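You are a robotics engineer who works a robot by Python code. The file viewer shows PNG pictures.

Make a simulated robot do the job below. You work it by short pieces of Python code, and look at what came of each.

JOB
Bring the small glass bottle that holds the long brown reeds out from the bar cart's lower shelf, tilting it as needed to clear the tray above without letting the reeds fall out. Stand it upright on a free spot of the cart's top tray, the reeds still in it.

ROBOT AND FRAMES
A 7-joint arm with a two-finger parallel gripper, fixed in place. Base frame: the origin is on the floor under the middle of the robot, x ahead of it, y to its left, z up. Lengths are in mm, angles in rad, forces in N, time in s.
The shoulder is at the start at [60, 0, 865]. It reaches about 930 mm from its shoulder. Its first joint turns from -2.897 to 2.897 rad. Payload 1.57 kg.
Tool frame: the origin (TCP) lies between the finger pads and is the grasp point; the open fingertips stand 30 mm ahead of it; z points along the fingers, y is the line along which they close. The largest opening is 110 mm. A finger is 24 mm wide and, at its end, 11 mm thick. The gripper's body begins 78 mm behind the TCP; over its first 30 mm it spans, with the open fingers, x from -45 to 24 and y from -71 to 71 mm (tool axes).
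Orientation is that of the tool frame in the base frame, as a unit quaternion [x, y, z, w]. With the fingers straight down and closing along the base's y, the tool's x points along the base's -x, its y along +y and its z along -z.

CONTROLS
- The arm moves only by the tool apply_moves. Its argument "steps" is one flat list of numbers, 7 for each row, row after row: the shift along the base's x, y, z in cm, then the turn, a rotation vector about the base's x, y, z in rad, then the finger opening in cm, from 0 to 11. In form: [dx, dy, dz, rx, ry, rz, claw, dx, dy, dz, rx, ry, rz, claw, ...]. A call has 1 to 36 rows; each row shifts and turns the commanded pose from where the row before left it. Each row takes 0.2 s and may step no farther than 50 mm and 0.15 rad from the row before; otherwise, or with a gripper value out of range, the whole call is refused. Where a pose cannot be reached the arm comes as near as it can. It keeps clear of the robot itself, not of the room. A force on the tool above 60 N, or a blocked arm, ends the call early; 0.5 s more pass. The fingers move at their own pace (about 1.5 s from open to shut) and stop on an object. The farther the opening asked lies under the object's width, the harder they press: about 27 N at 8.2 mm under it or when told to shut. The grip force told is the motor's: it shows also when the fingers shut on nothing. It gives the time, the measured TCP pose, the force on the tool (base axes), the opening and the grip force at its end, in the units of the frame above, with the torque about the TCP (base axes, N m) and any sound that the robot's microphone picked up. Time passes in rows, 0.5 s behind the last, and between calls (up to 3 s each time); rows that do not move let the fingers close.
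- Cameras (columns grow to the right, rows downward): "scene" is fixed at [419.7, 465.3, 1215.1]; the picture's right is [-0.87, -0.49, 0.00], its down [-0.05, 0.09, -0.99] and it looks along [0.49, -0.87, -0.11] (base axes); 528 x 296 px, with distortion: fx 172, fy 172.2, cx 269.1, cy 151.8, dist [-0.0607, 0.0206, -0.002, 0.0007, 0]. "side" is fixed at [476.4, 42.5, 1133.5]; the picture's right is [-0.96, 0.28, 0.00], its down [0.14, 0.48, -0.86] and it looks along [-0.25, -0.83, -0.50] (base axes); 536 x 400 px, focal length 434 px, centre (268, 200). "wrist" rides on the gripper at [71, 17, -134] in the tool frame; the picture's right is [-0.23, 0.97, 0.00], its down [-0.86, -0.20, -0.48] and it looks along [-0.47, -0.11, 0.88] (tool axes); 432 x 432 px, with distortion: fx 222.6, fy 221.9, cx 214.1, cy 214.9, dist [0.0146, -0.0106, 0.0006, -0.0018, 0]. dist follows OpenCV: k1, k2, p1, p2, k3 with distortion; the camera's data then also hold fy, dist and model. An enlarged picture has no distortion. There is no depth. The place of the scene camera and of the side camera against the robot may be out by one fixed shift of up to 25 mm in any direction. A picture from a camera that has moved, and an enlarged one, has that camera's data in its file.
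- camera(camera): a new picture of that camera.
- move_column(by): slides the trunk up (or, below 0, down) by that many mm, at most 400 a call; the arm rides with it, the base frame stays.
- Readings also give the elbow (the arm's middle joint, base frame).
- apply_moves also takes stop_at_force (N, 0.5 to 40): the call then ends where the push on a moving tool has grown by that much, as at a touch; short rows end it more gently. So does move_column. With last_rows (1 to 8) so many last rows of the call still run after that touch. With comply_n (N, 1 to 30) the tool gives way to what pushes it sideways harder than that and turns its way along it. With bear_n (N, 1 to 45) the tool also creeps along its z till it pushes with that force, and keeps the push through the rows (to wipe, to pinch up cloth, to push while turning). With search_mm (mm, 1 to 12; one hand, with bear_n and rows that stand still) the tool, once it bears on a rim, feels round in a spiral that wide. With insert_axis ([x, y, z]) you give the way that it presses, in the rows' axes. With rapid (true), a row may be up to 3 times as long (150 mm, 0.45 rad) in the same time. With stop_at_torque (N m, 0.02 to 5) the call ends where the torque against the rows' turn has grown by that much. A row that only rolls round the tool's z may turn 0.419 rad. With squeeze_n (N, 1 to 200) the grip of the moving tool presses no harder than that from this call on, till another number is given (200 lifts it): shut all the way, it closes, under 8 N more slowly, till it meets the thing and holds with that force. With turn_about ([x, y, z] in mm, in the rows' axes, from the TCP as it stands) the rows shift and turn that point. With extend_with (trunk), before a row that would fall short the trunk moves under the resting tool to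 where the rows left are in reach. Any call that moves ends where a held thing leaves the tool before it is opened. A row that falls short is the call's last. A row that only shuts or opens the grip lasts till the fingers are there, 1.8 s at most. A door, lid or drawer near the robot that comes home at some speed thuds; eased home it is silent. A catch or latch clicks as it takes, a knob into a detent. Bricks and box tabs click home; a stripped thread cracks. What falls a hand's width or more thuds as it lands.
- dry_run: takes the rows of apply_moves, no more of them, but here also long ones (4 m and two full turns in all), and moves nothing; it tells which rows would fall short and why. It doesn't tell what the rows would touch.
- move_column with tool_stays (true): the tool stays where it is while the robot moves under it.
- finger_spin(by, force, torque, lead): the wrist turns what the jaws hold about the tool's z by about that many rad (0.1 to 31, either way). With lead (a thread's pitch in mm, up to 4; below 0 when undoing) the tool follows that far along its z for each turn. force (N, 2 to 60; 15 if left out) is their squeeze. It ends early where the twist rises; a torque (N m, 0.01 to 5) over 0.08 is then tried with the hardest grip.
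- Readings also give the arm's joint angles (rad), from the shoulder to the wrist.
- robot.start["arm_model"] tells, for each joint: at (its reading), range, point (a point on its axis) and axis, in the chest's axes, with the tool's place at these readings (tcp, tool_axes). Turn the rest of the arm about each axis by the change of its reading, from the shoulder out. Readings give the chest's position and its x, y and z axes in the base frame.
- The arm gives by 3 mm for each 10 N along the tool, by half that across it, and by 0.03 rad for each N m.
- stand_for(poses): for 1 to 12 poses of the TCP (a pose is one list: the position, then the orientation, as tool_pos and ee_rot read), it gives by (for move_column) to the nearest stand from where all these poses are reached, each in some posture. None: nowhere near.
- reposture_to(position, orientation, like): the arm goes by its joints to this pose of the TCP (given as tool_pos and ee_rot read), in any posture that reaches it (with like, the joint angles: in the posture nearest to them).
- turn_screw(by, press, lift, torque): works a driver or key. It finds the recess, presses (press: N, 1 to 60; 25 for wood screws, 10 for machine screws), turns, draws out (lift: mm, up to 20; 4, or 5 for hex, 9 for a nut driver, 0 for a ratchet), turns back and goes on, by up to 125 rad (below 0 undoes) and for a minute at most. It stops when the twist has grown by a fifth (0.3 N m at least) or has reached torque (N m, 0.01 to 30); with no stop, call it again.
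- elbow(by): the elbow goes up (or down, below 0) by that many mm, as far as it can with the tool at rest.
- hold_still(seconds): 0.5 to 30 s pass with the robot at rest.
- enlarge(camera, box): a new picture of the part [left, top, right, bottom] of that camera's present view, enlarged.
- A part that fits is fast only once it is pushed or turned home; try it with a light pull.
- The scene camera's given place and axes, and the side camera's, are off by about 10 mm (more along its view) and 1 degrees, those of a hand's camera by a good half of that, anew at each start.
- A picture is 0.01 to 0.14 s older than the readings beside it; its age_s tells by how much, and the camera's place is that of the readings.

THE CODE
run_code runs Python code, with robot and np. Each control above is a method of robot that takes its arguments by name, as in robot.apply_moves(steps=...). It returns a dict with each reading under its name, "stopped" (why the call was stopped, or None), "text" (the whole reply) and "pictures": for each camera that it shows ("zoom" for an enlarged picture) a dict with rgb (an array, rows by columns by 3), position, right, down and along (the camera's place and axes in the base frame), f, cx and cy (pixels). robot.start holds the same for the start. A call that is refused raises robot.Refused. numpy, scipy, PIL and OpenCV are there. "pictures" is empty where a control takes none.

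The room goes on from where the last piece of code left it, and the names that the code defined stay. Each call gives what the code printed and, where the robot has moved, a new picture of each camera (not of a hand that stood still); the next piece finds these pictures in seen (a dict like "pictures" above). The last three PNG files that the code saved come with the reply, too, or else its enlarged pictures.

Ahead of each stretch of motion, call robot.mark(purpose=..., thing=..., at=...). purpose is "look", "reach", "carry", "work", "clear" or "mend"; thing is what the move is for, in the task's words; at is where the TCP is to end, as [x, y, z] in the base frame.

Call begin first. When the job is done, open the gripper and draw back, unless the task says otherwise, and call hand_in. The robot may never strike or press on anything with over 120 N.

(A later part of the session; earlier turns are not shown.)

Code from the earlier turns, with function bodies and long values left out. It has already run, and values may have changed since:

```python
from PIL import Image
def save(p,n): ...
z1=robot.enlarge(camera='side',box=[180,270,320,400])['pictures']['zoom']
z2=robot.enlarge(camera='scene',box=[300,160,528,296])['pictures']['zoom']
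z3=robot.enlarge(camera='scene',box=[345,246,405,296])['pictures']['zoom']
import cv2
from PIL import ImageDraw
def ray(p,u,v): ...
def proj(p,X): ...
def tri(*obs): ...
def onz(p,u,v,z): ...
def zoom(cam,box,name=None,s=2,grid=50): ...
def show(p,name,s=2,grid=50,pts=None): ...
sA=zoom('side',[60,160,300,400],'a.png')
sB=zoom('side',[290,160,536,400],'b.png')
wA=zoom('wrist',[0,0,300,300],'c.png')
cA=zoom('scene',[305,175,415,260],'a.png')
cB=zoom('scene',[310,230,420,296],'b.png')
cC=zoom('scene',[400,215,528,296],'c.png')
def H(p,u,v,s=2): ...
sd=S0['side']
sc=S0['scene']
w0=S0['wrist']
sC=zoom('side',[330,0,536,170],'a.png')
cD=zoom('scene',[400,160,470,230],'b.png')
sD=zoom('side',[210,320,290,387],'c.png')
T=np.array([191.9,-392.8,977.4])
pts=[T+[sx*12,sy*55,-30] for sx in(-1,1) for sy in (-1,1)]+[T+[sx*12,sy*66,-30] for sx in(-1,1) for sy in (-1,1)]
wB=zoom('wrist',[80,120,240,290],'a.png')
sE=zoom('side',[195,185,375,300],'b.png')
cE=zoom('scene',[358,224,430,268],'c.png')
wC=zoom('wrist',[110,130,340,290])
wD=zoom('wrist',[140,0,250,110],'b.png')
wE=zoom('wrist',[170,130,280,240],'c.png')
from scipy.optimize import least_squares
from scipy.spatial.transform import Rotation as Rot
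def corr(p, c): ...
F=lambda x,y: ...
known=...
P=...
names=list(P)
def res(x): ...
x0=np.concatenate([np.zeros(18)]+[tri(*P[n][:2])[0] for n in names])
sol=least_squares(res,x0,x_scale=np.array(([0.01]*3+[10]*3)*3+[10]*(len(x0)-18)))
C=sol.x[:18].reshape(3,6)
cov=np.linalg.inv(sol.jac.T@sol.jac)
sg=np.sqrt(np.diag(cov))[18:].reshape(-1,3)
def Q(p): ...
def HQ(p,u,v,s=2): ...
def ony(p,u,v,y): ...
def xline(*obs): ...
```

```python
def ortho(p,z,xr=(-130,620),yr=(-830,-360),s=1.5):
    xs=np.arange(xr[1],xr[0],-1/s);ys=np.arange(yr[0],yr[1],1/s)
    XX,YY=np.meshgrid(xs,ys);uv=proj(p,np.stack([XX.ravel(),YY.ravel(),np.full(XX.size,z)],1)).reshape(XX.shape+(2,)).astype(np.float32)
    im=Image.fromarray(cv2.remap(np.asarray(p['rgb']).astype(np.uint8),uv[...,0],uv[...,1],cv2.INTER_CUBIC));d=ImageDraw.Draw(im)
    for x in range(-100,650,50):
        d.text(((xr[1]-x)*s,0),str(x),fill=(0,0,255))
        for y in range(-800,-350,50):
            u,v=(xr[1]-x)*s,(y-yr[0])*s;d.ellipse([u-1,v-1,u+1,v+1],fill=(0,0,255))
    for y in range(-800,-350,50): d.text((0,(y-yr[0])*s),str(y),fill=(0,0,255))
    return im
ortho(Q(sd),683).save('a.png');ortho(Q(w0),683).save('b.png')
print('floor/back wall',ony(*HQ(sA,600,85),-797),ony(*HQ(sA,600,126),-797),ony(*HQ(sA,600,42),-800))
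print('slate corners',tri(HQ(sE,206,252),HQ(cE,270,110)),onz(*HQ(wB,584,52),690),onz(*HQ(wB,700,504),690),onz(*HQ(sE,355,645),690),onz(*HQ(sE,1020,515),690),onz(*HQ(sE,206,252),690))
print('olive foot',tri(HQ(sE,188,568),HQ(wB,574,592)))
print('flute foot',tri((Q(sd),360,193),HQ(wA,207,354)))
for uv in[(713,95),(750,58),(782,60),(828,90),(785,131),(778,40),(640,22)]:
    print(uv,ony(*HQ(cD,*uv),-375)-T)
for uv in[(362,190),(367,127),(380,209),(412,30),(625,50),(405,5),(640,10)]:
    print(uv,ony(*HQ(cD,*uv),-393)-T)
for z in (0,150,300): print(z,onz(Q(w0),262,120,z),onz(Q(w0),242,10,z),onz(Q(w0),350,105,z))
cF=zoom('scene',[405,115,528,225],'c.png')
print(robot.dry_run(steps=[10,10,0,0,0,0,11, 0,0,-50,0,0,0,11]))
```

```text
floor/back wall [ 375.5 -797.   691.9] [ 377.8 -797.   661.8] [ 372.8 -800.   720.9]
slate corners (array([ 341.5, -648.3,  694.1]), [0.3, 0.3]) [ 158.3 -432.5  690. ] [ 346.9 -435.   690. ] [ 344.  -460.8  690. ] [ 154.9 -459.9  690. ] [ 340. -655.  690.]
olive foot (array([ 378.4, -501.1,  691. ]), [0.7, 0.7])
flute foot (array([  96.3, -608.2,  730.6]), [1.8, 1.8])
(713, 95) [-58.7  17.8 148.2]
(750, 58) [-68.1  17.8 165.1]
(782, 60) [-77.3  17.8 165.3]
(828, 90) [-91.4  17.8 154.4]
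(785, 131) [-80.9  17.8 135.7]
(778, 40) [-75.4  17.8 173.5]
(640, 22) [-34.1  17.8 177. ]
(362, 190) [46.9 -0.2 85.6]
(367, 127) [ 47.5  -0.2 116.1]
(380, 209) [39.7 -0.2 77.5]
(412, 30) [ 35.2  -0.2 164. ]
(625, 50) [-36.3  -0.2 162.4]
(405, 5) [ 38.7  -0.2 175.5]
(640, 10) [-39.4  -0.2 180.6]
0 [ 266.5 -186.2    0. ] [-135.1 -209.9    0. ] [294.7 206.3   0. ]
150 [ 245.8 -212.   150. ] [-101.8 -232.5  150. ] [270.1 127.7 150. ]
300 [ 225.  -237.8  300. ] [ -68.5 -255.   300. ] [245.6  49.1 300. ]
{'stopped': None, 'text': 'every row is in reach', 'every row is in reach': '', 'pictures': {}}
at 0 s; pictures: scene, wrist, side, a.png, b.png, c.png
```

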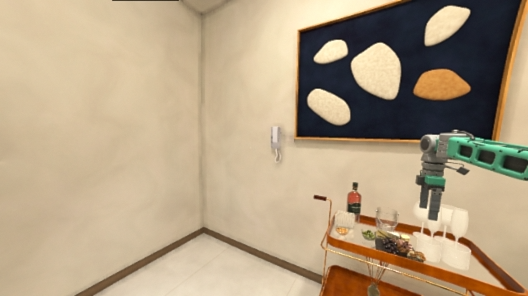

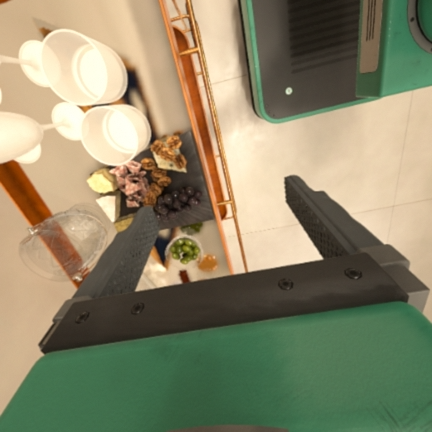

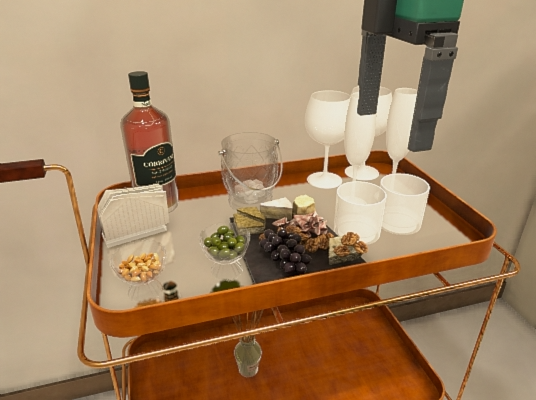

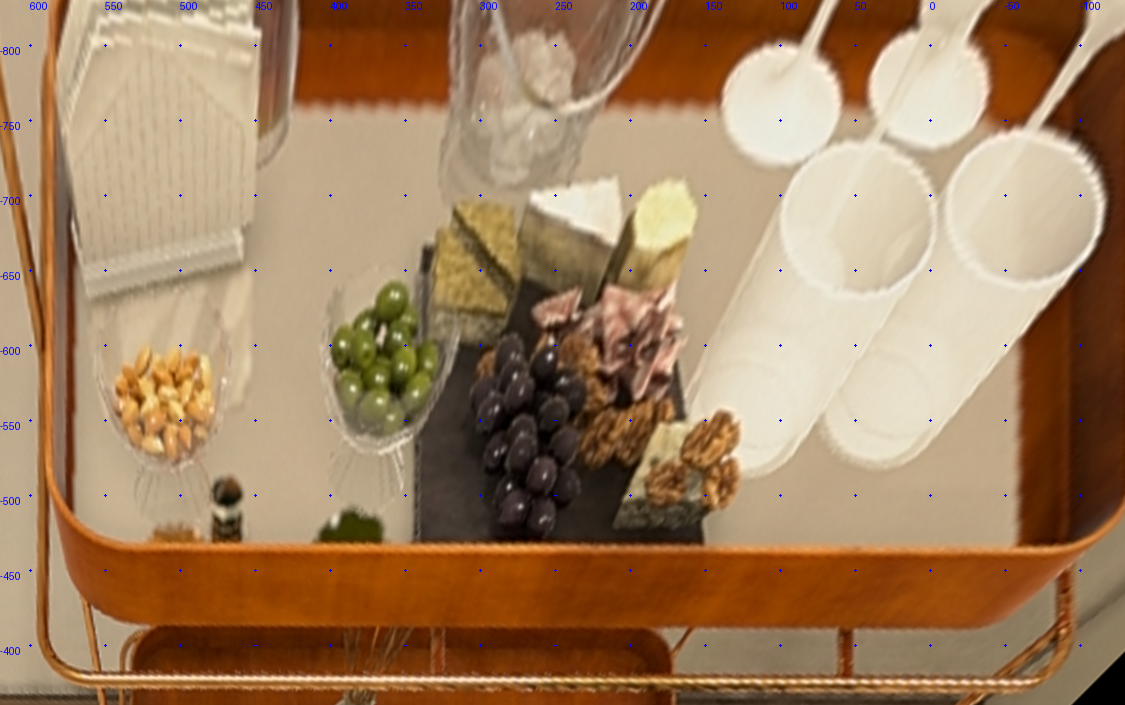

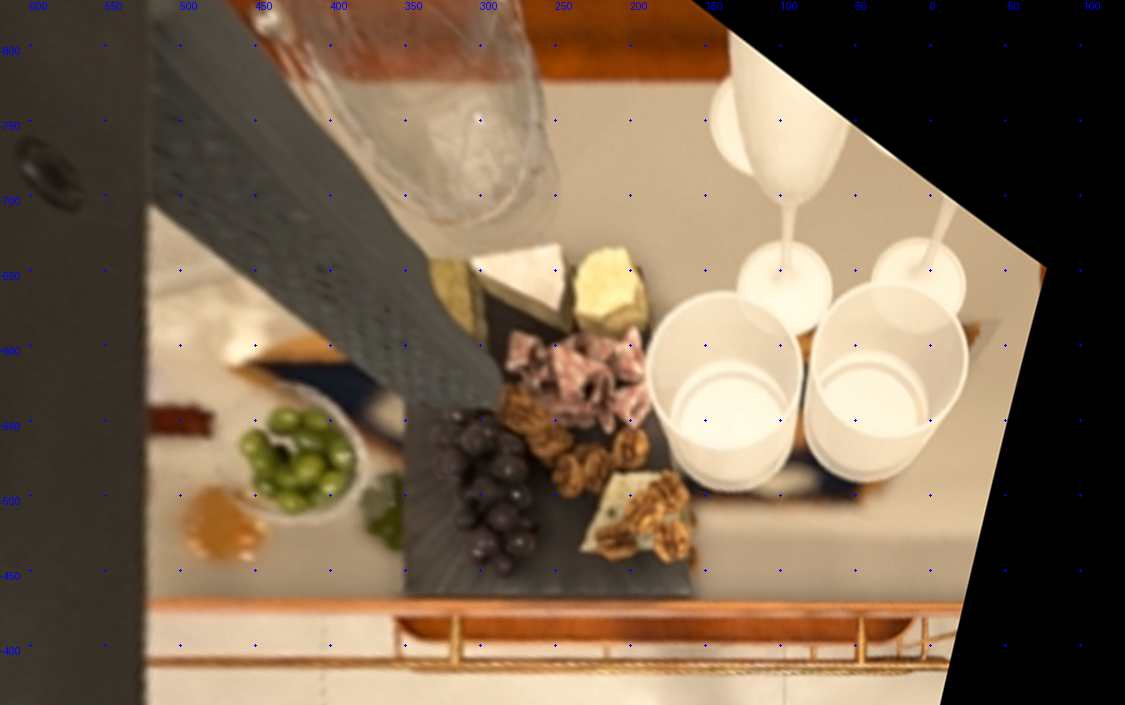

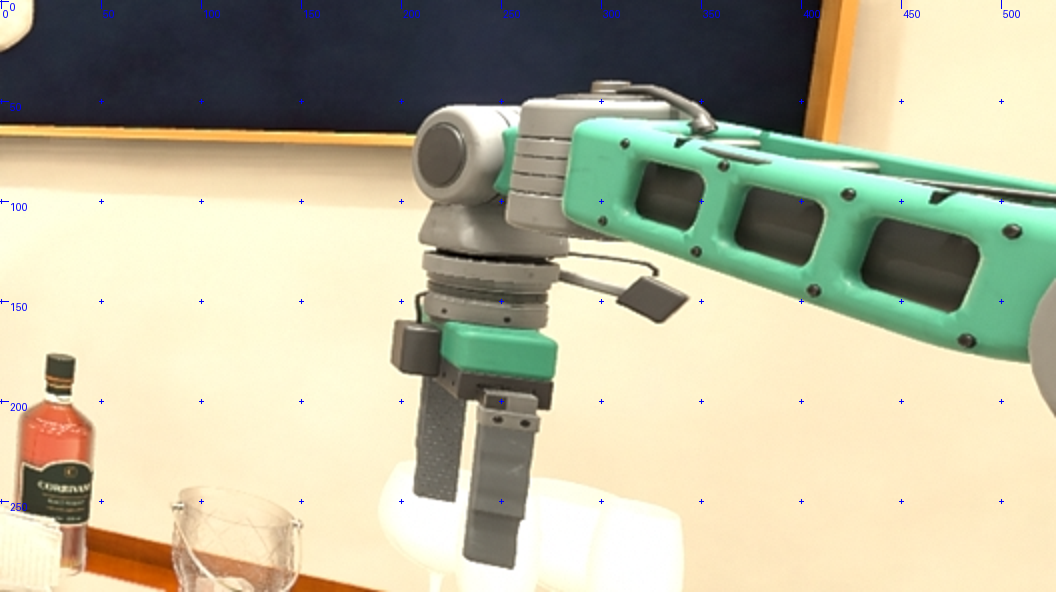

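```python
AM=robot.start['arm_model'];q_at=np.array(AM['at']);RNG=np.array(AM['range']);PT=np.array(AM['point']);AX=np.array(AM['axis'])
def fk(q,chest):
    R=np.eye(3);t=np.zeros(3);pts=[];Rs=[]
    for i in range(7):
        pts.append(R@PT[i]+t)
        Ri=Rot.from_rotvec(AX[i]/np.linalg.norm(AX[i])*(q[i]-q_at[i])).as_matrix()
        t=R@(PT[i]-Ri@PT[i])+t;R=R@Ri;Rs.append(R)
    ch=np.array(chest)
    return R@np.array(AM['tcp'])+t+ch,R@np.array(AM['tool_axes']).T,np.array(pts)+ch,Rs
def ik(q,p,Rt,chest,it=30):
    q=np.array(q,float)
    for _ in range(it):
        x,R,pts,Rs=fk(q,chest)
        e=np.r_[(p-x)/1000,0.3*Rot.from_matrix(Rt@R.T).as_rotvec()]
        if np.linalg.norm(e)<1e-5:break
        J=np.array([np.r_[np.cross(Rs[i]@AX[i],x-pts[i])/1000,0.3*Rs[i]@AX[i]] for i in range(7)]).T
        dq=J.T@np.linalg.solve(J@J.T+1e-5*np.eye(6),e)
        bad=((q+dq<RNG[:,0])|(q+dq>RNG[:,1]))
        if bad.any():
            J[:,bad]=0;dq=J.T@np.linalg.solve(J@J.T+1e-5*np.eye(6),e)
        q=np.clip(q+dq,RNG[:,0],RNG[:,1])
    return q,np.linalg.norm(e)*1000
def ori(az,pitch):
    a,p=np.radians([az,pitch]);h=np.array([np.cos(a),np.sin(a),0]);up=np.array([0,0,1.])
    z=h*np.cos(p)-up*np.sin(p);x=-h*np.sin(p)-up*np.cos(p)
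    return np.stack([x,np.cross(z,x),z],1)
def boxpts(xr,yr,zr,n=4):
    g=np.meshgrid(*[np.linspace(a,b,n) for a,b in(xr,yr,zr)]);return np.stack([k.ravel() for k in g],1)
def hand(op=110):
    return np.vstack([boxpts((-12,12),(op/2,op/2+11),(-10,30)),boxpts((-12,12),(-op/2-11,-op/2),(-10,30)),boxpts((-13,13),(op/2,op/2+17),(-80,-5)),boxpts((-13,13),(-op/2-17,-op/2),(-80,-5)),boxpts((-25,25),(-71,71),(-125,-78)),boxpts((-48,-24),(-25,25),(-120,-78)),boxpts((-40,40),(-40,40),(-275,-125),6),
      np.array([[x,y,-z] for x,z in[(57,148),(68,167),(78,167),(94,154),(82,133),(77,175),(66,130)] for y in(-3,17,37)])])
def armpts(q,chest):
    x,R,p,Rs=fk(q,chest);ax=Rs[3]@AX[3];out=[]
    for a,b,h,w in((p[3],p[4],45,45),(p[4],p[5],42,42),(p[2],p[3],55,60)):
        d=(b-a)/np.linalg.norm(b-a);n=np.cross(ax,d);n/=np.linalg.norm(n);s=np.cross(d,n)
        out+=[a+(b-a)*t+n*h*i+s*w*j for t in np.linspace(0,1,25) for i in(-1,1) for j in(-1,1)]
    return np.array(out)
OB={'rail':((-105,600),(-393,-381),(663,676)),'tray':((-90,582),(-802,-419),(674,723)),'stuff':((0,580),(-800,-440),(720,775)),'glasses':((-30,140),(-800,-605),(720,930)),
'bar1':((317,330),(-830,-387),(663,676)),'lowrim':((-90,585),(-424,-415),(250,306)),'lowrail':((-105,600),(-403,-391),(245,260)),'floor':((-90,585),(-800,-420),(250,273)),'base':((-300,250),(-260,260),(0,300))}
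def clear(pts):
    out={}
    for k,b in OB.items():
        b=np.array(b);d=np.maximum(b[:,0]-pts,pts-b[:,1]);sd_=np.linalg.norm(np.maximum(d,0),axis=1)+np.minimum(d.max(1),0);out[k]=sd_.min()
    k=min(out,key=out.get);return k,round(out[k])
from scipy.interpolate import PchipInterpolator,CubicSpline
from scipy.spatial.transform import RotationSpline
def path(keys,step=35,rstep=0.1,ease=True,n=None):
    # keys: (pos,R,opening); a smooth curve through them, eased at the ends
    Pk=np.array([k[0] for k in keys],float);Rk=Rot.from_matrix(np.array([k[1] for k in keys]));O=np.array([k[2] for k in keys],float)
    seg=np.maximum(np.linalg.norm(np.diff(Pk,axis=0),axis=1)/step,(Rk[1:]*Rk[:-1].inv()).magnitude()/rstep);s=np.r_[0,np.cumsum(seg)]
    rv=(Rk*Rk[0].inv()).as_rotvec()
    N=n or int(np.ceil(s[-1]))+(2 if ease else 0)
    w=np.ones(N)
    if ease and N>=4: w[0]=w[-1]=.33;w[1]=w[-2]=.67
    u=np.cumsum(w)/w.sum()*s[-1]
    return [(p,(Rot.from_rotvec(r)*Rk[0]).as_matrix(),o) for p,r,o in zip(PchipInterpolator(s,Pk)(u),PchipInterpolator(s,rv)(u),np.interp(u,s,O))]
def rows(p0,R0,ps):
    out=[]
    for p,R,o in ps:
        out+=list((p-p0)/10)+list(Rot.from_matrix(R@R0.T).as_rotvec())+[min(11,o/10)];p0,R0=p,R
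    return [float(v) for v in out]
def sim(q,chest,ps,extra=None,every=1):
    for i,(p,R,o) in enumerate(ps):
        q,e=ik(q,p,R,chest)
        if i%every==0 or i==len(ps)-1: print(i,p.round(),q.round(2),round(e,1),'hand',clear(hand(max(o,55))@R.T+p),'arm',clear(armpts(q,chest)),extra(p,R) if extra else '')
    return q
cp=T.copy();cR=Rot.from_quat([0,1,0,0]).as_matrix();q0=np.array(robot.start['joint angles'])
A1=path([(cp,cR,110),([225,-315,935],ori(-36,86),110),([245,-290,830],ori(-58,80),110)],step=35,rstep=0.12)
q1=sim(q0,[.8,.1,865.3],A1,every=2)
p1=A1[-1][0]-[0,0,265]
A2=path([(p1,A1[-1][1],110),([245,-345,455],ori(-62,58),110),([250,-465,375],ori(-68,30),110)])
q2=sim(q1,[.8,.1,600],A2,every=2)
A3=path([A2[-1],([317,-635,327],ori(-68,27),110)])
q3=sim(q2,[.8,.1,600],A3)
print(robot.dry_run(steps=rows(cp,cR,A1))['text'])
print(robot.stand_for(poses=[list(map(float,k[0]))+list(map(float,Rot.from_matrix(k[1]).as_quat())) for k in (A2[4],A2[-1],A3[-1])])['text'])
```

```text
0 [ 194. -387.  977.] [ 1.23 -0.1   0.23  1.41  0.04  1.6  -1.24] 0.0 hand ('glasses', 159) arm ('glasses', 322) 
2 [ 204. -359.  971.] [ 1.11 -0.27  0.43  1.37  0.45  1.6  -1.33] 0.0 hand ('stuff', 167) arm ('glasses', 344) 
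4 [ 216. -331.  953.] [ 1.   -0.52  0.84  1.19  0.74  1.6  -1.29] 0.0 hand ('stuff', 155) arm ('glasses', 362) 
6 [ 228. -311.  927.] [ 0.91 -0.75  1.22  1.01  0.96  1.59 -1.19] 0.0 hand ('stuff', 141) arm ('glasses', 372) 
8 [ 239. -295.  868.] [ 0.79 -0.77  1.5   0.78  1.47  1.55 -1.35] 26.3 hand ('stuff', 112) arm ('stuff', 340) 
10 [ 245. -290.  830.] [-0.45 -1.47  1.5   2.57 -1.47  0.95  2.65] 694.6 hand ('stuff', 104) arm ('rail', 323) 
0 [ 245. -293.  554.] [-0.45 -1.47  1.5   2.57 -1.47  0.95  2.67] 698.4 hand ('rail', 47) arm ('base', 176) 
2 [ 245. -314.  503.] [-0.45 -1.47  1.5   2.57 -1.47  0.95  2.78] 723.9 hand ('rail', 61) arm ('base', 176) 
4 [ 245. -346.  454.] [-0.45 -1.47  1.5   2.57 -1.47  0.95  2.93] 764.8 hand ('rail', 80) arm ('base', 176) 
6 [ 246. -386.  416.] [-0.45 -1.47  1.5   2.57 -1.47  0.95  3.  ] 815.0 hand ('lowrim', 80) arm ('base', 176) 
8 [ 248. -437.  386.] [-0.45 -1.47  1.5   2.57 -1.47  0.95  3.  ] 875.4 hand ('lowrim', 53) arm ('base', 176) 
10 [ 250. -465.  375.] [-0.45 -1.47  1.5   2.57 -1.47  0.95  3.  ] 908.5 hand ('lowrim', 56) arm ('base', 176) 
0 [ 254. -474.  372.] [-0.45 -1.47  1.5   2.57 -1.47  0.95  3.  ] 917.0 hand ('lowrim', 58) arm ('base', 176) 
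1 [ 261. -493.  367.] [-0.45 -1.47  1.5   2.57 -1.47  0.95  3.  ] 934.3 hand ('lowrim', 61) arm ('base', 176) 
2 [ 272. -522.  359.] [-0.45 -1.47  1.5   2.57 -1.47  0.95  3.  ] 960.4 hand ('lowrim', 59) arm ('base', 176) 
3 [ 284. -550.  351.] [-0.45 -1.47  1.5   2.57 -1.47  0.95  3.  ] 986.9 hand ('lowrim', 37) arm ('base', 176) 
4 [ 295. -578.  343.] [-0.45 -1.47  1.5   2.57 -1.47  0.95  3.  ] 1013.6 hand ('lowrim', 26) arm ('base', 176) 
5 [ 306. -607.  335.] [-0.45 -1.47  1.5   2.57 -1.47  0.95  3.  ] 1040.6 hand ('lowrim', 17) arm ('base', 176) 
6 [ 313. -626.  330.] [-0.45 -1.47  1.5   2.57 -1.47  0.95  3.  ] 1058.8 hand ('lowrim', 23) arm ('base', 176) 
7 [ 317. -635.  327.] [-0.45 -1.47  1.5   2.57 -1.47  0.95  3.  ] 1067.9 hand ('floor', 30) arm ('base', 176) 
would fall short: row 8, 9, 10, 11 (row 8: the arm would meet the robot's body; short by 17.0 mm and 0.07 rad; another posture of the arm reaches the last pose; with extend_with the robot looks for a place from which the rows are in reach)
by: -200.0
at 0 s; pictures: scene, wrist, side
```

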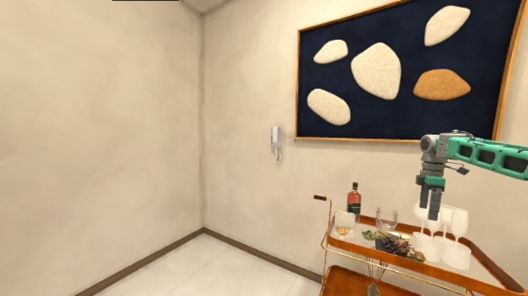

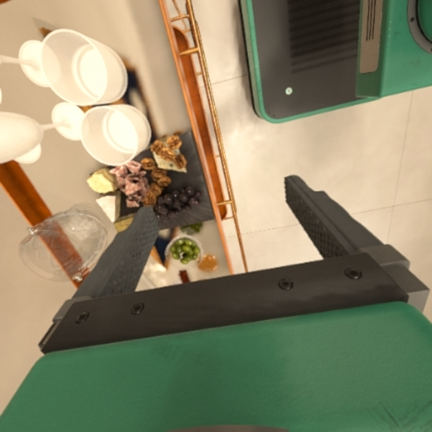

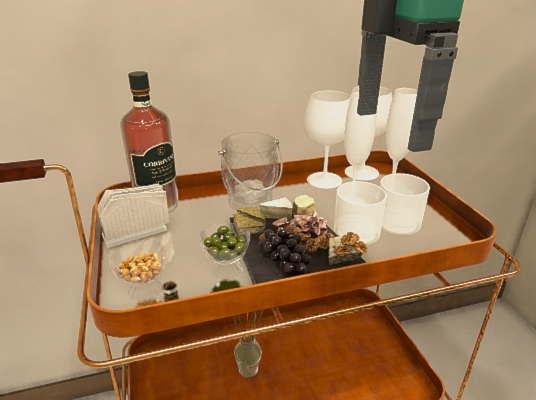

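```python
def ik_like(p,R,chest,j3,seed):
    f=lambda v:(lambda x:np.r_[x[0]-p,300*Rot.from_matrix(R@x[1].T).as_rotvec()])(fk(np.r_[v[:2],j3,v[2:]],chest))
    s=least_squares(f,np.r_[seed[:2],seed[3:]]);return np.r_[s.x[:2],j3,s.x[2:]],s.cost
CH0=[.8,.1,865.3];CH1=[.8,.1,600]
pA=np.array([352,-292,735.]);RA=ori(-45,57)
for j3 in(0.6,0.9,1.2):
    qa,c=ik_like(pA,RA,CH0,j3,np.array([.78,0,.9,1.7,0,0,0]));print(qa.round(2),c,fk(qa,CH0)[2][3].round())
    qg,c=ik_like(np.array([317,-635,327.]),ori(-68,28),CH1,j3,np.array([1.18,0.5,.9,1.2,0,-.5,0]));print('  grasp',qg.round(2),clear(armpts(qg,CH1)),fk(qg,CH1)[2][3].round())
qa,c=ik_like(pA,RA,CH0,1.1,np.array([.78,0,.9,1.7,0,0,0]))
for t in np.linspace(0,1,11):
    q=q0+(qa-q0)*t;x,R,_,_=fk(q,CH0);print(x.round(),clear(hand()@R.T+x),clear(armpts(q,CH0)))
for dz in range(0,266,30): print(dz,clear(hand()@RA.T+pA-[0,0,dz]),clear(armpts(qa,CH0)-[0,0,dz]))
A2=path([(pA-[0,0,265],RA,110),([290,-390,410],ori(-60,40),105),([260,-480,378],ori(-67.5,30),100)])
q2=sim(qa,CH1,A2,every=2)
A3=path([A2[-1],([317,-635,327],ori(-68,28),100)])
q3=sim(q2,CH1,A3)
```

```text
[ 0.79 -0.5   0.6   2.19 -0.    0.28 -0.  ] 4.976841482926566e-26 [  45.   17. 1154.]
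  grasp [ 1.19  0.63  0.6   1.38 -0.   -0.56 -0.  ] ('rail', 17) [ 155. -234.  743.]
[ 0.79 -0.72  0.9   2.03 -0.    0.36 -0.  ] 2.574770296099849e-24 [  33.   28. 1130.]
  grasp [ 1.19  0.49  0.9   1.16 -0.   -0.5  -0.  ] ('rail', 30) [ 148. -217.  729.]
[ 0.79 -0.97  1.2   1.88 -0.    0.45 -0.  ] 3.760982987252131e-23 [  21.   40. 1098.]
  grasp [ 1.19  0.37  1.2   0.91 -0.   -0.42 -0.  ] ('rail', 47) [ 140. -197.  710.]
[ 193. -391.  979.] ('glasses', 154) ('glasses', 320)
[ 213. -390.  955.] ('stuff', 152) ('glasses', 312)
[ 232. -386.  930.] ('stuff', 130) ('glasses', 308)
[ 251. -380.  905.] ('stuff', 107) ('glasses', 307)
[ 269. -373.  880.] ('stuff', 84) ('glasses', 311)
[ 286. -363.  855.] ('stuff', 61) ('stuff', 299)
[ 302. -352.  831.] ('stuff', 44) ('stuff', 283)
[ 317. -339.  806.] ('stuff', 36) ('stuff', 271)
[ 330. -324.  782.] ('stuff', 47) ('stuff', 264)
[ 342. -309.  758.] ('tray', 47) ('stuff', 260)
[ 352. -292.  735.] ('rail', 46) ('stuff', 262)
0 ('rail', 46) ('stuff', 262)
30 ('rail', 26) ('stuff', 248)
60 ('rail', 25) ('rail', 238)
90 ('rail', 33) ('rail', 218)
120 ('rail', 45) ('rail', 200)
150 ('rail', 54) ('rail', 186)
180 ('rail', 61) ('rail', 176)
210 ('rail', 74) ('rail', 163)
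240 ('rail', 87) ('rail', 148)
0 [ 346. -299.  464.] [ 0.81 -0.89  1.12  1.95  0.    0.37  0.  ] 0.0 hand ('rail', 106) arm ('rail', 138) 
2 [ 318. -337.  438.] [ 0.91 -0.91  1.21  1.99  0.02  0.12  0.01] 0.0 hand ('lowrim', 106) arm ('rail', 127) 
4 [ 291. -388.  411.] [ 1.03 -0.84  1.36  1.9   0.01 -0.15  0.01] 0.0 hand ('lowrim', 76) arm ('rail', 124) 
6 [ 269. -447.  388.] [ 1.13 -0.68  1.52  1.68  0.   -0.36  0.01] 0.0 hand ('lowrim', 57) arm ('rail', 121) 
8 [ 260. -480.  378.] [ 1.18 -0.57  1.58  1.52  0.   -0.44  0.  ] 0.0 hand ('lowrim', 66) arm ('rail', 112) 
0 [ 264. -490.  375.] [ 1.18 -0.52  1.59  1.46  0.   -0.44  0.  ] 0.0 hand ('lowrim', 67) arm ('rail', 108) 
1 [ 271. -511.  368.] [ 1.18 -0.42  1.6   1.33 -0.   -0.43 -0.  ] 0.0 hand ('floor', 70) arm ('rail', 98) 
2 [ 283. -542.  358.] [ 1.18 -0.25  1.6   1.15 -0.   -0.42 -0.  ] 0.0 hand ('lowrim', 48) arm ('rail', 86) 
3 [ 294. -573.  347.] [ 1.18 -0.08  1.58  0.97 -0.   -0.39 -0.  ] 0.0 hand ('lowrim', 34) arm ('rail', 76) 
4 [ 306. -604.  337.] [ 1.19  0.1   1.52  0.81 -0.   -0.37 -0.  ] 0.0 hand ('lowrim', 22) arm ('rail', 68) 
5 [ 313. -625.  330.] [ 1.19  0.22  1.47  0.72 -0.   -0.35 -0.  ] 0.0 hand ('lowrim', 24) arm ('rail', 64) 
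6 [ 317. -635.  327.] [ 1.19  0.29  1.44  0.67 -0.   -0.34 -0.  ] 0.0 hand ('floor', 29) arm ('rail', 62)
at 0 s; pictures: none, as the robot has not moved
```

```python
qa,c=ik_like(pA,RA,CH0,0.9,np.array([.78,0,.9,1.7,0,0,0]))
L=lambda a:[float(v) for v in a]
robot.mark(purpose='reach',thing='small glass bottle with the reeds',at=[352,-292,470])
r=robot.reposture_to(position=L(pA),orientation=L(Rot.from_matrix(RA).as_quat()),like=L(qa));print(r['text'])
if r['stopped'] is None and np.linalg.norm(np.array(r['tool_pos'])-pA)<8:
    r=robot.move_column(by=max(-265,r['trunk travel left (down, up)'][0]+3));print(r['text'])
```

```text
time_s: 2.0
tool_pos: [352.5, -290.3, 736.2]
ee_rot: [0.368, 0.885, -0.112, 0.261]
ft_force: [0.3, -0.4, 0.2]
moment: [-0.05, -0.02, -0.01]
opening: 109.9
gripper_force: 0.1
joint angles: [0.775, -0.536, 0.644, 2.168, 0.012, 0.288, 0.003]
elbow: [44.7, 18.8, 1152.0]
trunk travel left (down, up): [-272.0, 318.0]
chest position: [0.8, 0.1, 865.3]
chest axes: [[1.0, 0.0, 0.0], [0.0, 1.0, 0.0], [0.0, 0.0, 1.0]]
time_s: 5.7
tool_pos: [351.5, -291.2, 469.7]
ee_rot: [0.366, 0.886, -0.111, 0.263]
ft_force: [0.3, 0.2, -0.8]
moment: [-0.02, 0.0, 0.0]
opening: 109.9
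gripper_force: 0.1
joint angles: [0.778, -0.545, 0.656, 2.161, 0.009, 0.291, 0.0]
elbow: [42.4, 18.2, 886.0]
trunk travel left (down, up): [-7.0, 583.0]
chest position: [0.7, -0.6, 599.8]
chest axes: [[1.0, 0.0, 0.0], [0.0, 1.0, -0.0001], [0.0, 0.0001, 1.0]]
at 6 s; pictures: scene, wrist, side
```

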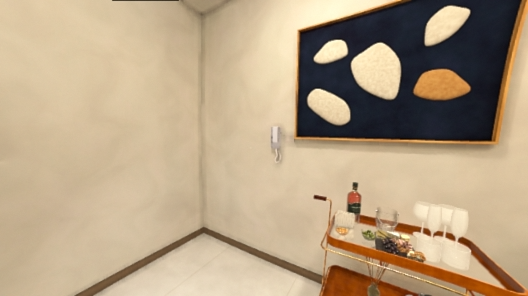

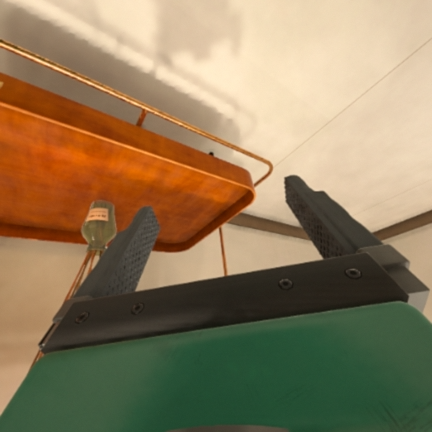

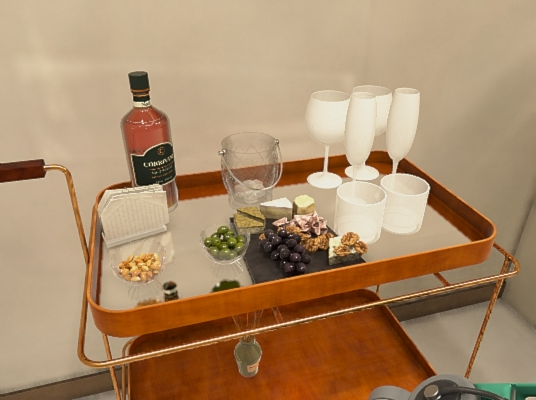

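```python
R_start=Rot.from_quat([0,1,0,0]).as_matrix()
Cw_tool=np.r_[R_start.T@C[2,:3],R_start.T@C[2,3:]]
def Q(p):
    if p['cam']==2 and 'R' in p: return corr(p,np.r_[p['R']@Cw_tool[:3],p['R']@Cw_tool[3:]])
    return corr(p,C[p['cam']])
def Z(cam,box,name=None,pts=None):
    p=zoom(cam,box);p['cam']={'side':0,'scene':1,'wrist':2}[cam];p['R']=Rot.from_quat(r['ee_rot']).as_matrix();p['T']=np.array(r['tool_pos'])
    if name: show(Q(p),name,pts=pts)
    return p
w1A=Z('wrist',[55,185,145,275],'a.png',pts=[[317,-635,272],[317,-635,376]])
w1B=Z('wrist',[0,240,140,432],'b.png',pts=[[317,-635,z] for z in range(400,701,50)])
w1C=Z('wrist',[0,20,290,290],'c.png',pts=[[x,-418,303] for x in range(0,600,50)]+[[x,-397,252] for x in (46,323,500)]+[[x,-795,303] for x in range(0,600,50)])
```

```text
at 6 s; pictures: a.png, b.png, c.png
```

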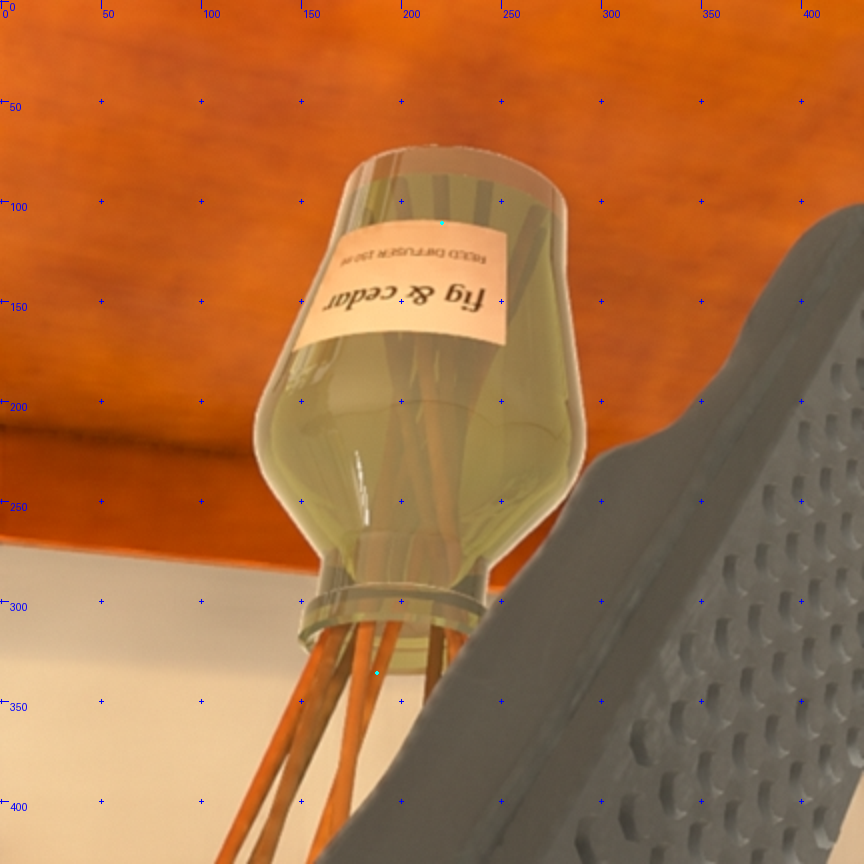

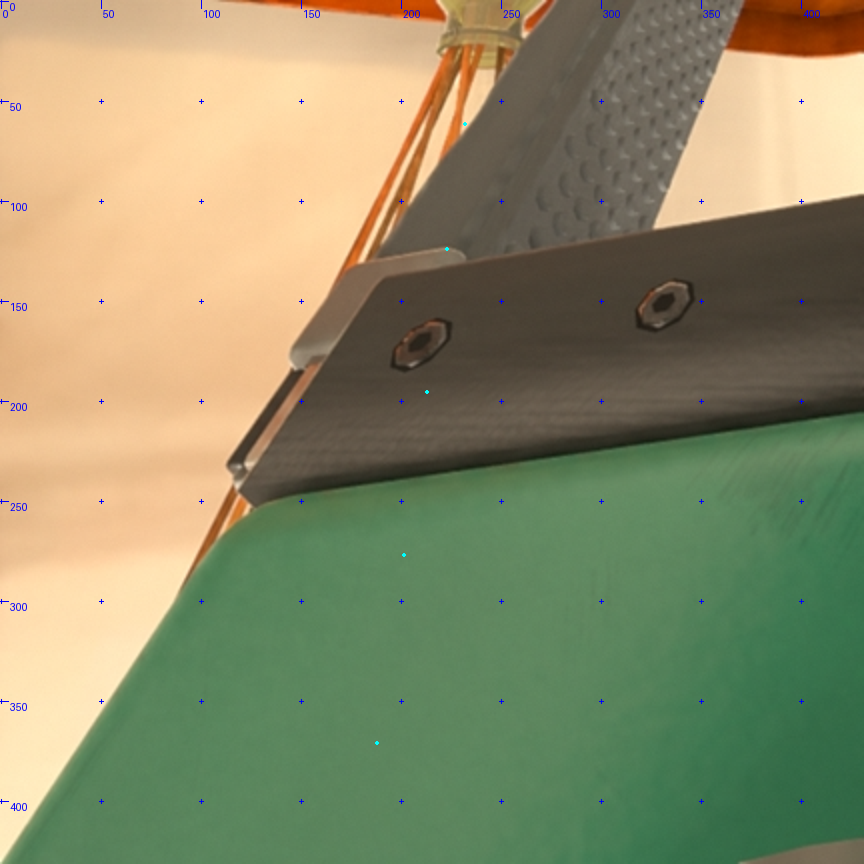

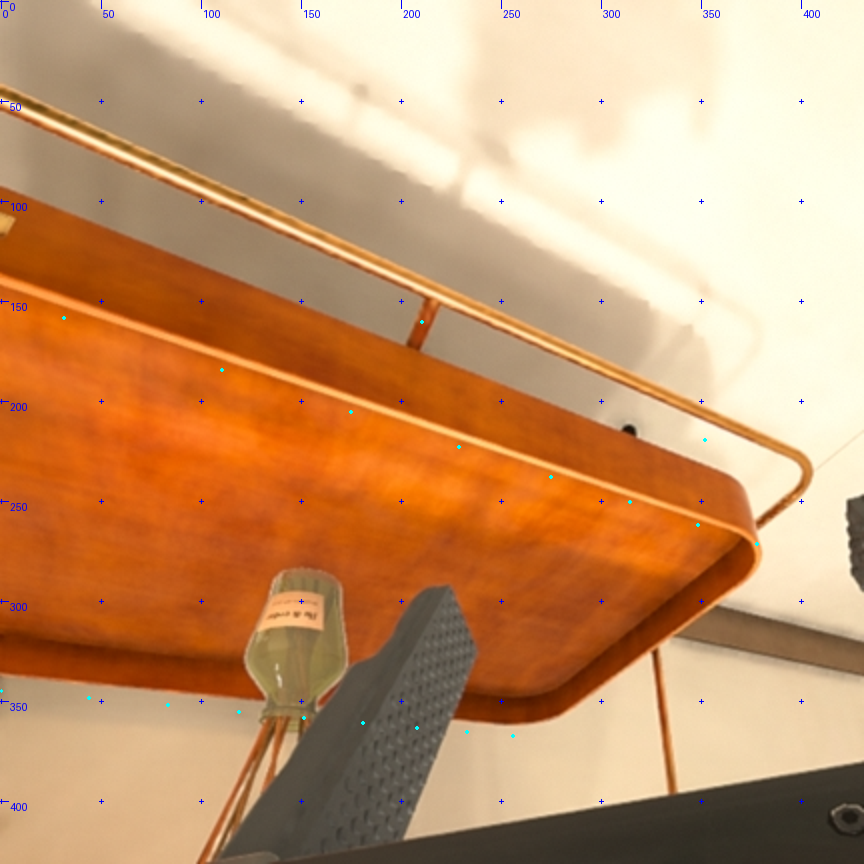

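```python
print('neck',tri(HQ(sD,505,226),HQ(w1A,398,642)),tri(HQ(sD,505,226),HQ(w1A,398,642),HQ(cB,608,489)))
print('label corner low',tri(HQ(sD,512,626),HQ(w1A,505,232)),'top',tri(HQ(sD,505,547),HQ(w1A,506,346)))
print('base centre',tri(HQ(sD,518,592),HQ(w1A,455,205)))
print('low junction',ony(*HQ(w1C,434,296),-387),tri(HQ(w1C,434,296),HQ(wE,425,198)))
print('low rim front',xline(HQ(w1C,300,383),HQ(w1C,100,314),HQ(w1C,600,484),HQ(wE,380,300),HQ(wD,440,580)))
print([ony(*HQ(w1C,*uv),-422) for uv in[(100,314),(300,383),(600,484)]],'bottom',[ony(*HQ(w1C,*uv),-420) for uv in[(100,226),(300,303),(600,421)]])
print('back',[ony(*HQ(w1C,*uv),-798) for uv in[(20,675),(240,696)]],[ony(*HQ(w1A,*uv),-797) for uv in[(100,552),(100,437)]])
# gripper mask in wrist picture
mask=np.zeros((432,432),np.uint8)
cv2.fillPoly(mask,[np.array([(0,412),(44,353),(38,344),(52,315),(72,297),(108,243),(127,226),(140,206),(153,205),(161,229),(138,289),(323,258),(285,200),(284,174),(300,174),(330,193),(385,243),(400,248),(432,290),(432,432),(0,432)])],1)
def wcam(p,R):
    q=dict(w0);q['position']=p+R@(R_start.T@(np.array(w0['position'])-T))
    for k in('right','down','along'): q[k]=R@R_start.T@np.array(w0[k])
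    q['R']=R;return Q(q)
def vis(p,R,X):
    uv=proj(wcam(p,R),X).round().astype(int);return np.array([0<=u<432 and 0<=v<432 and not mask[v,u] for u,v in uv])
def ring(z): return np.array([[320+(z-340)*.3*np.cos(a),-632+(z-340)*.3*np.sin(a),z] for a in np.linspace(0,6.28,20,endpoint=False)])
qn=np.array(r['joint angles'])
for pp in ([330,-350,420],[320,-390,395],[300,-420,385],[280,-450,375]):
  for az in(-45,-52,-60,-68):
    for pit in(12,20,28):
        R=ori(az,pit);qq,e=ik(qn,np.array(pp,float),R,CH1)
        print(pp,az,pit,[int(vis(np.array(pp,float),R,ring(z)).sum()) for z in(580,610,640,665)],qq.round(2),round(e),clear(hand()@R.T+pp))
```

```text
neck (array([ 318. , -639.4,  369. ]), [2.7, 2.7]) (array([ 317.5, -640.1,  369.5]), [2.0, 3.5, 1.8])
label corner low (array([ 324.4, -616.7,  284.3]), [3.2, 3.2]) top (array([ 326.5, -611.4,  314.2]), [3.2, 3.2])
base centre (array([ 317.4, -638.5,  266.3]), [2.5, 2.5])
low junction [ 325.1 -387.   242.9] (array([ 325.4, -388. ,  241.5]), [0.0, 0.0])
low rim front (array([-418.9,  294.9]), array([-0.2,  0.6, -0.4,  0.4, -0.4]))
[array([ 207.8, -422. ,  290.9]), array([ 278.4, -422. ,  291.9]), array([ 433.9, -422. ,  292.3])] bottom [array([ 197.8, -420. ,  244.3]), array([ 272.5, -420. ,  243.2]), array([ 438. , -420. ,  243.1])]
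back [array([ 156.5, -798. ,  288.5]), array([ 298.7, -798. ,  287.6])] [array([ 268.6, -797. ,  290.9]), array([ 263.3, -797. ,  259. ])]
[330, -350, 420] -45 12 [5, 4, 0, 0] [ 1.35 -0.63  1.59  1.86 -0.85 -0.8  -0.82] 0 ('base', 60)
[330, -350, 420] -45 20 [0, 0, 0, 0] [ 1.27 -0.4   1.16  2.08 -0.66 -0.77 -0.67] 0 ('base', 84)
[330, -350, 420] -45 28 [0, 0, 0, 0] [ 1.17 -0.48  1.05  2.14 -0.41 -0.58 -0.42] 0 ('lowrim', 89)
[330, -350, 420] -52 12 [6, 5, 3, 0] [ 0.95 -0.91  1.64  1.95 -0.07 -0.91 -0.06] 0 ('base', 60)
[330, -350, 420] -52 20 [0, 0, 0, 0] [ 0.94 -0.52  1.19  2.12 -0.05 -0.86 -0.05] 0 ('base', 84)
[330, -350, 420] -52 28 [0, 0, 0, 0] [ 0.93 -0.5   1.03  2.17 -0.03 -0.64 -0.03] 0 ('lowrim', 90)
[330, -350, 420] -60 12 [10, 9, 5, 0] [ 0.72 -1.44  1.66  2.22  0.32 -0.57  0.27] 44 ('base', 60)
[330, -350, 420] -60 20 [6, 0, 0, 0] [ 0.57 -0.5   1.26  2.05  0.63 -0.74  0.63] 0 ('base', 84)
[330, -350, 420] -60 28 [0, 0, 0, 0] [ 0.66 -0.49  1.06  2.13  0.41 -0.58  0.42] 0 ('lowrim', 90)
[330, -350, 420] -68 12 [16, 11, 7, 4] [ 0.29 -0.21  1.36  1.84  1.2  -0.61  1.23] 0 ('base', 62)
[330, -350, 420] -68 20 [8, 0, 0, 0] [ 0.39 -0.67  1.51  1.87  0.85 -0.47  0.82] 0 ('base', 85)
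[330, -350, 420] -68 28 [0, 0, 0, 0] [ 0.47 -0.44  1.11  2.05  0.69 -0.43  0.72] 0 ('lowrim', 92)
[320, -390, 395] -45 12 [2, 0, 0, 0] [-2.86 -0.76  1.01  2.57  1.47 -1.44  3.  ] 1193 ('base', 35)
[320, -390, 395] -45 20 [0, 0, 0, 0] [ 1.44  0.46  0.44  2.28 -1.07 -0.86 -1.2 ] 0 ('base', 59)
[320, -390, 395] -45 28 [0, 0, 0, 0] [ 1.3  -0.3   1.11  1.95 -0.55 -0.58 -0.58] 0 ('lowrim', 67)
[320, -390, 395] -52 12 [5, 0, 0, 0] [ 0.77  0.49  0.59  2.19  1.07 -1.41  1.09] 0 ('base', 35)
[320, -390, 395] -52 20 [0, 0, 0, 0] [ 1.19 -0.25  1.16  1.96 -0.44 -0.89 -0.45] 0 ('base', 59)
[320, -390, 395] -52 28 [0, 0, 0, 0] [ 1.12 -0.34  1.09  2.   -0.24 -0.67 -0.26] 0 ('lowrim', 66)
[320, -390, 395] -60 12 [7, 1, 0, 0] [ 1.26  0.53  0.72  2.08 -1.46 -1.36 -1.5 ] 0 ('base', 35)
[320, -390, 395] -60 20 [0, 0, 0, 0] [ 0.82 -0.35  1.25  1.93  0.34 -0.87  0.34] 0 ('base', 59)
[320, -390, 395] -60 28 [0, 0, 0, 0] [ 0.87 -0.35  1.1   2.    0.2  -0.68  0.21] 0 ('lowrim', 65)
[320, -390, 395] -68 12 [9, 4, 0, 0] [ 1.11  0.68  0.5   2.18 -1.46 -1.65 -1.45] 0 ('base', 35)
[320, -390, 395] -68 20 [0, 0, 0, 0] [ 0.52  0.51  0.37  2.32  1.09 -0.86  1.23] 0 ('base', 59)
[320, -390, 395] -68 28 [0, 0, 0, 0] [ 0.66 -0.32  1.14  1.94  0.55 -0.56  0.58] 0 ('lowrim', 65)
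[300, -420, 385] -45 12 [0, 0, 0, 0] [-2.86 -0.72  1.03  2.07  1.47 -1.48  3.  ] 1225 ('base', 28)
[300, -420, 385] -45 20 [0, 0, 0, 0] [ 1.51  0.01  1.09  1.83 -0.92 -0.67 -0.97] 0 ('base', 50)
[300, -420, 385] -45 28 [0, 0, 0, 0] [ 1.42 -0.21  1.15  1.83 -0.65 -0.51 -0.69] 0 ('lowrim', 58)
[300, -420, 385] -52 12 [0, 0, 0, 0] [-2.86 -0.72  1.03  2.15  1.47 -1.16  3.  ] 1277 ('base', 25)
[300, -420, 385] -52 20 [0, 0, 0, 0] [ 1.36 -0.13  1.17  1.86 -0.66 -0.83 -0.68] 0 ('base', 49)
[300, -420, 385] -52 28 [0, 0, 0, 0] [ 1.28 -0.25  1.12  1.9  -0.41 -0.64 -0.44] 0 ('lowrim', 56)
[300, -420, 385] -60 12 [4, 0, 0, 0] [ 1.12 -0.04  1.15  1.88 -0.19 -1.19 -0.2 ] 0 ('base', 25)
[300, -420, 385] -60 20 [0, 0, 0, 0] [ 1.07 -0.29  1.26  1.86 -0.03 -0.9  -0.03] 0 ('base', 49)
[300, -420, 385] -60 28 [0, 0, 0, 0] [ 1.06 -0.28  1.11  1.93 -0.02 -0.7  -0.02] 0 ('lowrim', 55)
[300, -420, 385] -68 12 [5, 0, 0, 0] [ 1.23  0.74  0.4   2.2  -1.35 -1.52 -1.36] 0 ('base', 25)
[300, -420, 385] -68 20 [0, 0, 0, 0] [ 0.78 -0.31  1.35  1.78  0.56 -0.79  0.57] 0 ('base', 49)
[300, -420, 385] -68 28 [0, 0, 0, 0] [ 0.84 -0.27  1.14  1.9   0.38 -0.64  0.4 ] 0 ('lowrim', 54)
[280, -450, 375] -45 12 [0, 0, 0, 0] [ 1.13  0.93  0.31  2.21  1.34 -1.91  1.25] 164 ('base', 46)
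[280, -450, 375] -45 20 [0, 0, 0, 0] [ 1.57 -0.34  1.64  1.4  -0.84 -0.47 -0.8 ] 0 ('lowrim', 47)
[280, -450, 375] -45 28 [0, 0, 0, 0] [ 1.51 -0.13  1.19  1.7  -0.71 -0.44 -0.75] 0 ('lowrim', 44)
[280, -450, 375] -52 12 [0, 0, 0, 0] [-2.86 -0.68  1.05  2.03  1.47 -1.34  3.  ] 1261 ('base', 36)
[280, -450, 375] -52 20 [0, 0, 0, 0] [ 1.52  0.64  0.27  2.24 -1.02 -0.88 -1.14] 0 ('lowrim', 48)
[280, -450, 375] -52 28 [0, 0, 0, 0] [ 1.4  -0.16  1.14  1.78 -0.53 -0.58 -0.56] 0 ('lowrim', 44)
[280, -450, 375] -60 12 [0, 0, 0, 0] [ 0.9   0.8   0.33  2.18  1.28 -1.42  1.31] 0 ('base', 28)
[280, -450, 375] -60 20 [0, 0, 0, 0] [ 1.27 -0.1   1.16  1.81 -0.35 -0.91 -0.36] 0 ('base', 43)
[280, -450, 375] -60 28 [0, 0, 0, 0] [ 1.22 -0.2   1.12  1.84 -0.2  -0.69 -0.21] 0 ('lowrim', 46)
[280, -450, 375] -68 12 [0, 0, 0, 0] [ 0.85  0.11  1.17  1.74  0.79 -1.09  0.81] 0 ('base', 24)
[280, -450, 375] -68 20 [0, 0, 0, 0] [ 0.97 -0.21  1.29  1.75  0.32 -0.87  0.32] 0 ('base', 41)
[280, -450, 375] -68 28 [0, 0, 0, 0] [ 1.01 -0.21  1.14  1.83  0.2  -0.68  0.21] 0 ('lowrim', 49)
at 6 s; pictures: none, as the robot has not moved
```

```python
OB.update({'lowrim':((-90,585),(-425,-416),(242,296)),'lowrail':((-105,600),(-393,-381),(236,249)),'floor':((-90,585),(-800,-420),(242,264)),'tray':((-90,582),(-802,-419),(671,723))})
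cp=np.array(r['tool_pos']);cR=Rot.from_quat(r['ee_rot']).as_matrix()
for pp in ([325,-360,470],[310,-385,470],[295,-400,470]):
  for az in(-58,-64):
    for pit in(12,15,18):
        R=ori(az,pit);ps=path([(cp,cR,110),(pp,R,110)]);qq=qn
        for p_,R_,o_ in ps: qq,e=ik(qq,p_,R_,CH1)
        print(pp,az,pit,[int(vis(np.array(pp,float),R,ring(z)).sum()) for z in(580,610,640,665)],qq.round(2),round(e),clear(hand()@R.T+pp),robot.dry_run(steps=rows(cp,cR,ps))['text'][:110])
```

```text
[325, -360, 470] -58 12 [11, 10, 8, 7] [ 0.66 -0.61  1.22  2.13  0.54 -0.86  0.5 ] 0 ('base', 110) every row is in reach
[325, -360, 470] -58 15 [12, 9, 8, 6] [ 0.7  -0.6   1.13  2.17  0.44 -0.81  0.41] 0 ('base', 119) every row is in reach
[325, -360, 470] -58 18 [13, 9, 6, 0] [ 0.73 -0.59  1.05  2.21  0.36 -0.74  0.34] 0 ('base', 128) every row is in reach
[325, -360, 470] -64 12 [13, 13, 10, 10] [ 0.46 -0.57  1.3   2.03  0.89 -0.7   0.83] 0 ('base', 110) every row is in reach
[325, -360, 470] -64 15 [15, 11, 10, 6] [ 0.49 -0.56  1.2   2.09  0.8  -0.66  0.75] 0 ('base', 119) every row is in reach
[325, -360, 470] -64 18 [15, 10, 8, 2] [ 0.53 -0.56  1.11  2.14  0.71 -0.62  0.66] 0 ('base', 128) every row is in reach
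[310, -385, 470] -58 12 [13, 10, 9, 7] [ 0.93 -0.53  1.12  2.14  0.13 -0.94  0.12] 0 ('base', 110) every row is in reach
[310, -385, 470] -58 15 [14, 9, 8, 5] [ 0.95 -0.54  1.07  2.16  0.1  -0.86  0.09] 0 ('base', 119) every row is in reach
[310, -385, 470] -58 18 [12, 9, 5, 0] [ 0.95 -0.55  1.02  2.18  0.08 -0.77  0.07] 0 ('rail', 127) every row is in reach
[310, -385, 470] -64 12 [17, 16, 10, 8] [ 0.65 -0.55  1.24  2.04  0.69 -0.8   0.64] 0 ('base', 110) every row is in reach
[310, -385, 470] -64 15 [18, 14, 8, 6] [ 0.68 -0.54  1.15  2.1   0.59 -0.75  0.55] 0 ('base', 119) every row is in reach
[310, -385, 470] -64 18 [20, 10, 6, 0] [ 0.71 -0.54  1.08  2.13  0.51 -0.69  0.47] 0 ('base', 128) every row is in reach
[295, -400, 470] -58 12 [16, 12, 10, 7] [ 1.15 -0.52  1.13  2.11 -0.22 -0.93 -0.21] 0 ('base', 110) every row is in reach
[295, -400, 470] -58 15 [17, 12, 8, 4] [ 1.13 -0.53  1.08  2.14 -0.17 -0.85 -0.16] 0 ('base', 119) every row is in reach
[295, -400, 470] -58 18 [14, 9, 5, 0] [ 1.12 -0.53  1.03  2.16 -0.14 -0.77 -0.13] 0 ('rail', 122) every row is in reach
[295, -400, 470] -64 12 [20, 14, 10, 8] [ 0.8  -0.54  1.19  2.07  0.49 -0.87  0.46] 0 ('base', 110) every row is in reach
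[295, -400, 470] -64 15 [20, 12, 8, 4] [ 0.83 -0.53  1.11  2.11  0.41 -0.81  0.38] 0 ('base', 119) every row is in reach
[295, -400, 470] -64 18 [18, 10, 6, 0] [ 0.86 -0.53  1.05  2.14  0.34 -0.74  0.31] 0 ('rail', 124) every row is in reach
at 6 s; pictures: scene, wrist, side
```

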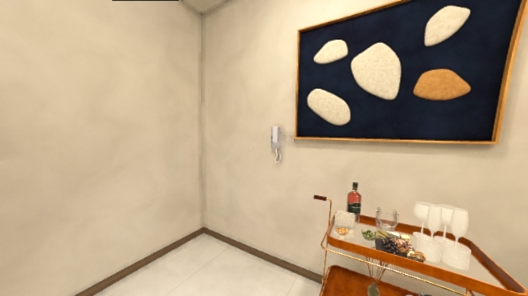

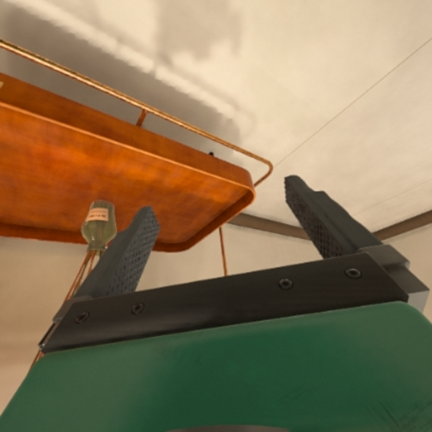

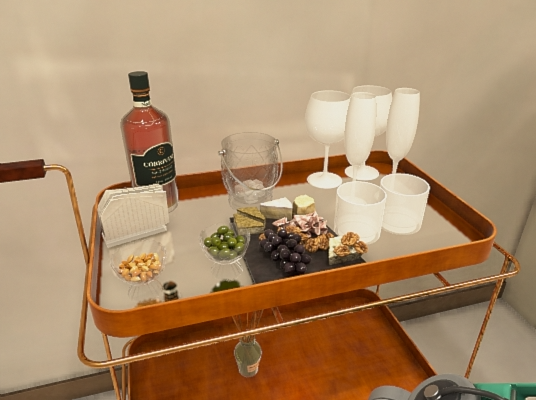

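```python
def go(ps,**kw):
    global cp,cR,r,qn
    st=rows(cp,cR,ps);r=robot.apply_moves(steps=st,**kw);print(r['text']);qn=np.array(r['joint angles'])
    if r['stopped'] is None: cp,cR=np.array(ps[-1][0]),ps[-1][1]
    else: cp=np.array(r['tool_pos']);cR=Rot.from_quat(r['ee_rot']).as_matrix()
    print('err',np.array(r['tool_pos'])-ps[-1][0],Rot.from_matrix(Rot.from_quat(r['ee_rot']).as_matrix()@ps[-1][1].T).as_rotvec())
robot.mark(purpose='reach',thing='small glass bottle with the reeds',at=[297,-410,468])
go(path([(cp,cR,110),([297,-410,468],ori(-61,14),110)]))
```

```text
time_s: 8.1
tool_pos: [298.1, -411.2, 467.7]
ee_rot: [0.399, 0.68, -0.309, 0.531]
ft_force: [0.5, -0.7, -0.7]
moment: [-0.03, -0.02, -0.02]
opening: 109.9
gripper_force: 0.1
joint angles: [1.012, -0.473, 1.072, 2.105, 0.068, -0.883, 0.066]
elbow: [86.3, -38.3, 846.2]
joints allow a turn about the tool's z of: [2.793, -3.142]
trunk travel left (down, up): [-7.0, 583.0]
chest position: [0.5, -0.8, 599.4]
chest axes: [[1.0, 0.0, 0.0], [0.0, 1.0, -0.0001], [0.0, 0.0001, 1.0]]
err [ 1.1 -1.2 -0.3] [ 0.0039 -0.0018  0.0061]
at 8 s; pictures: scene, wrist, side
```

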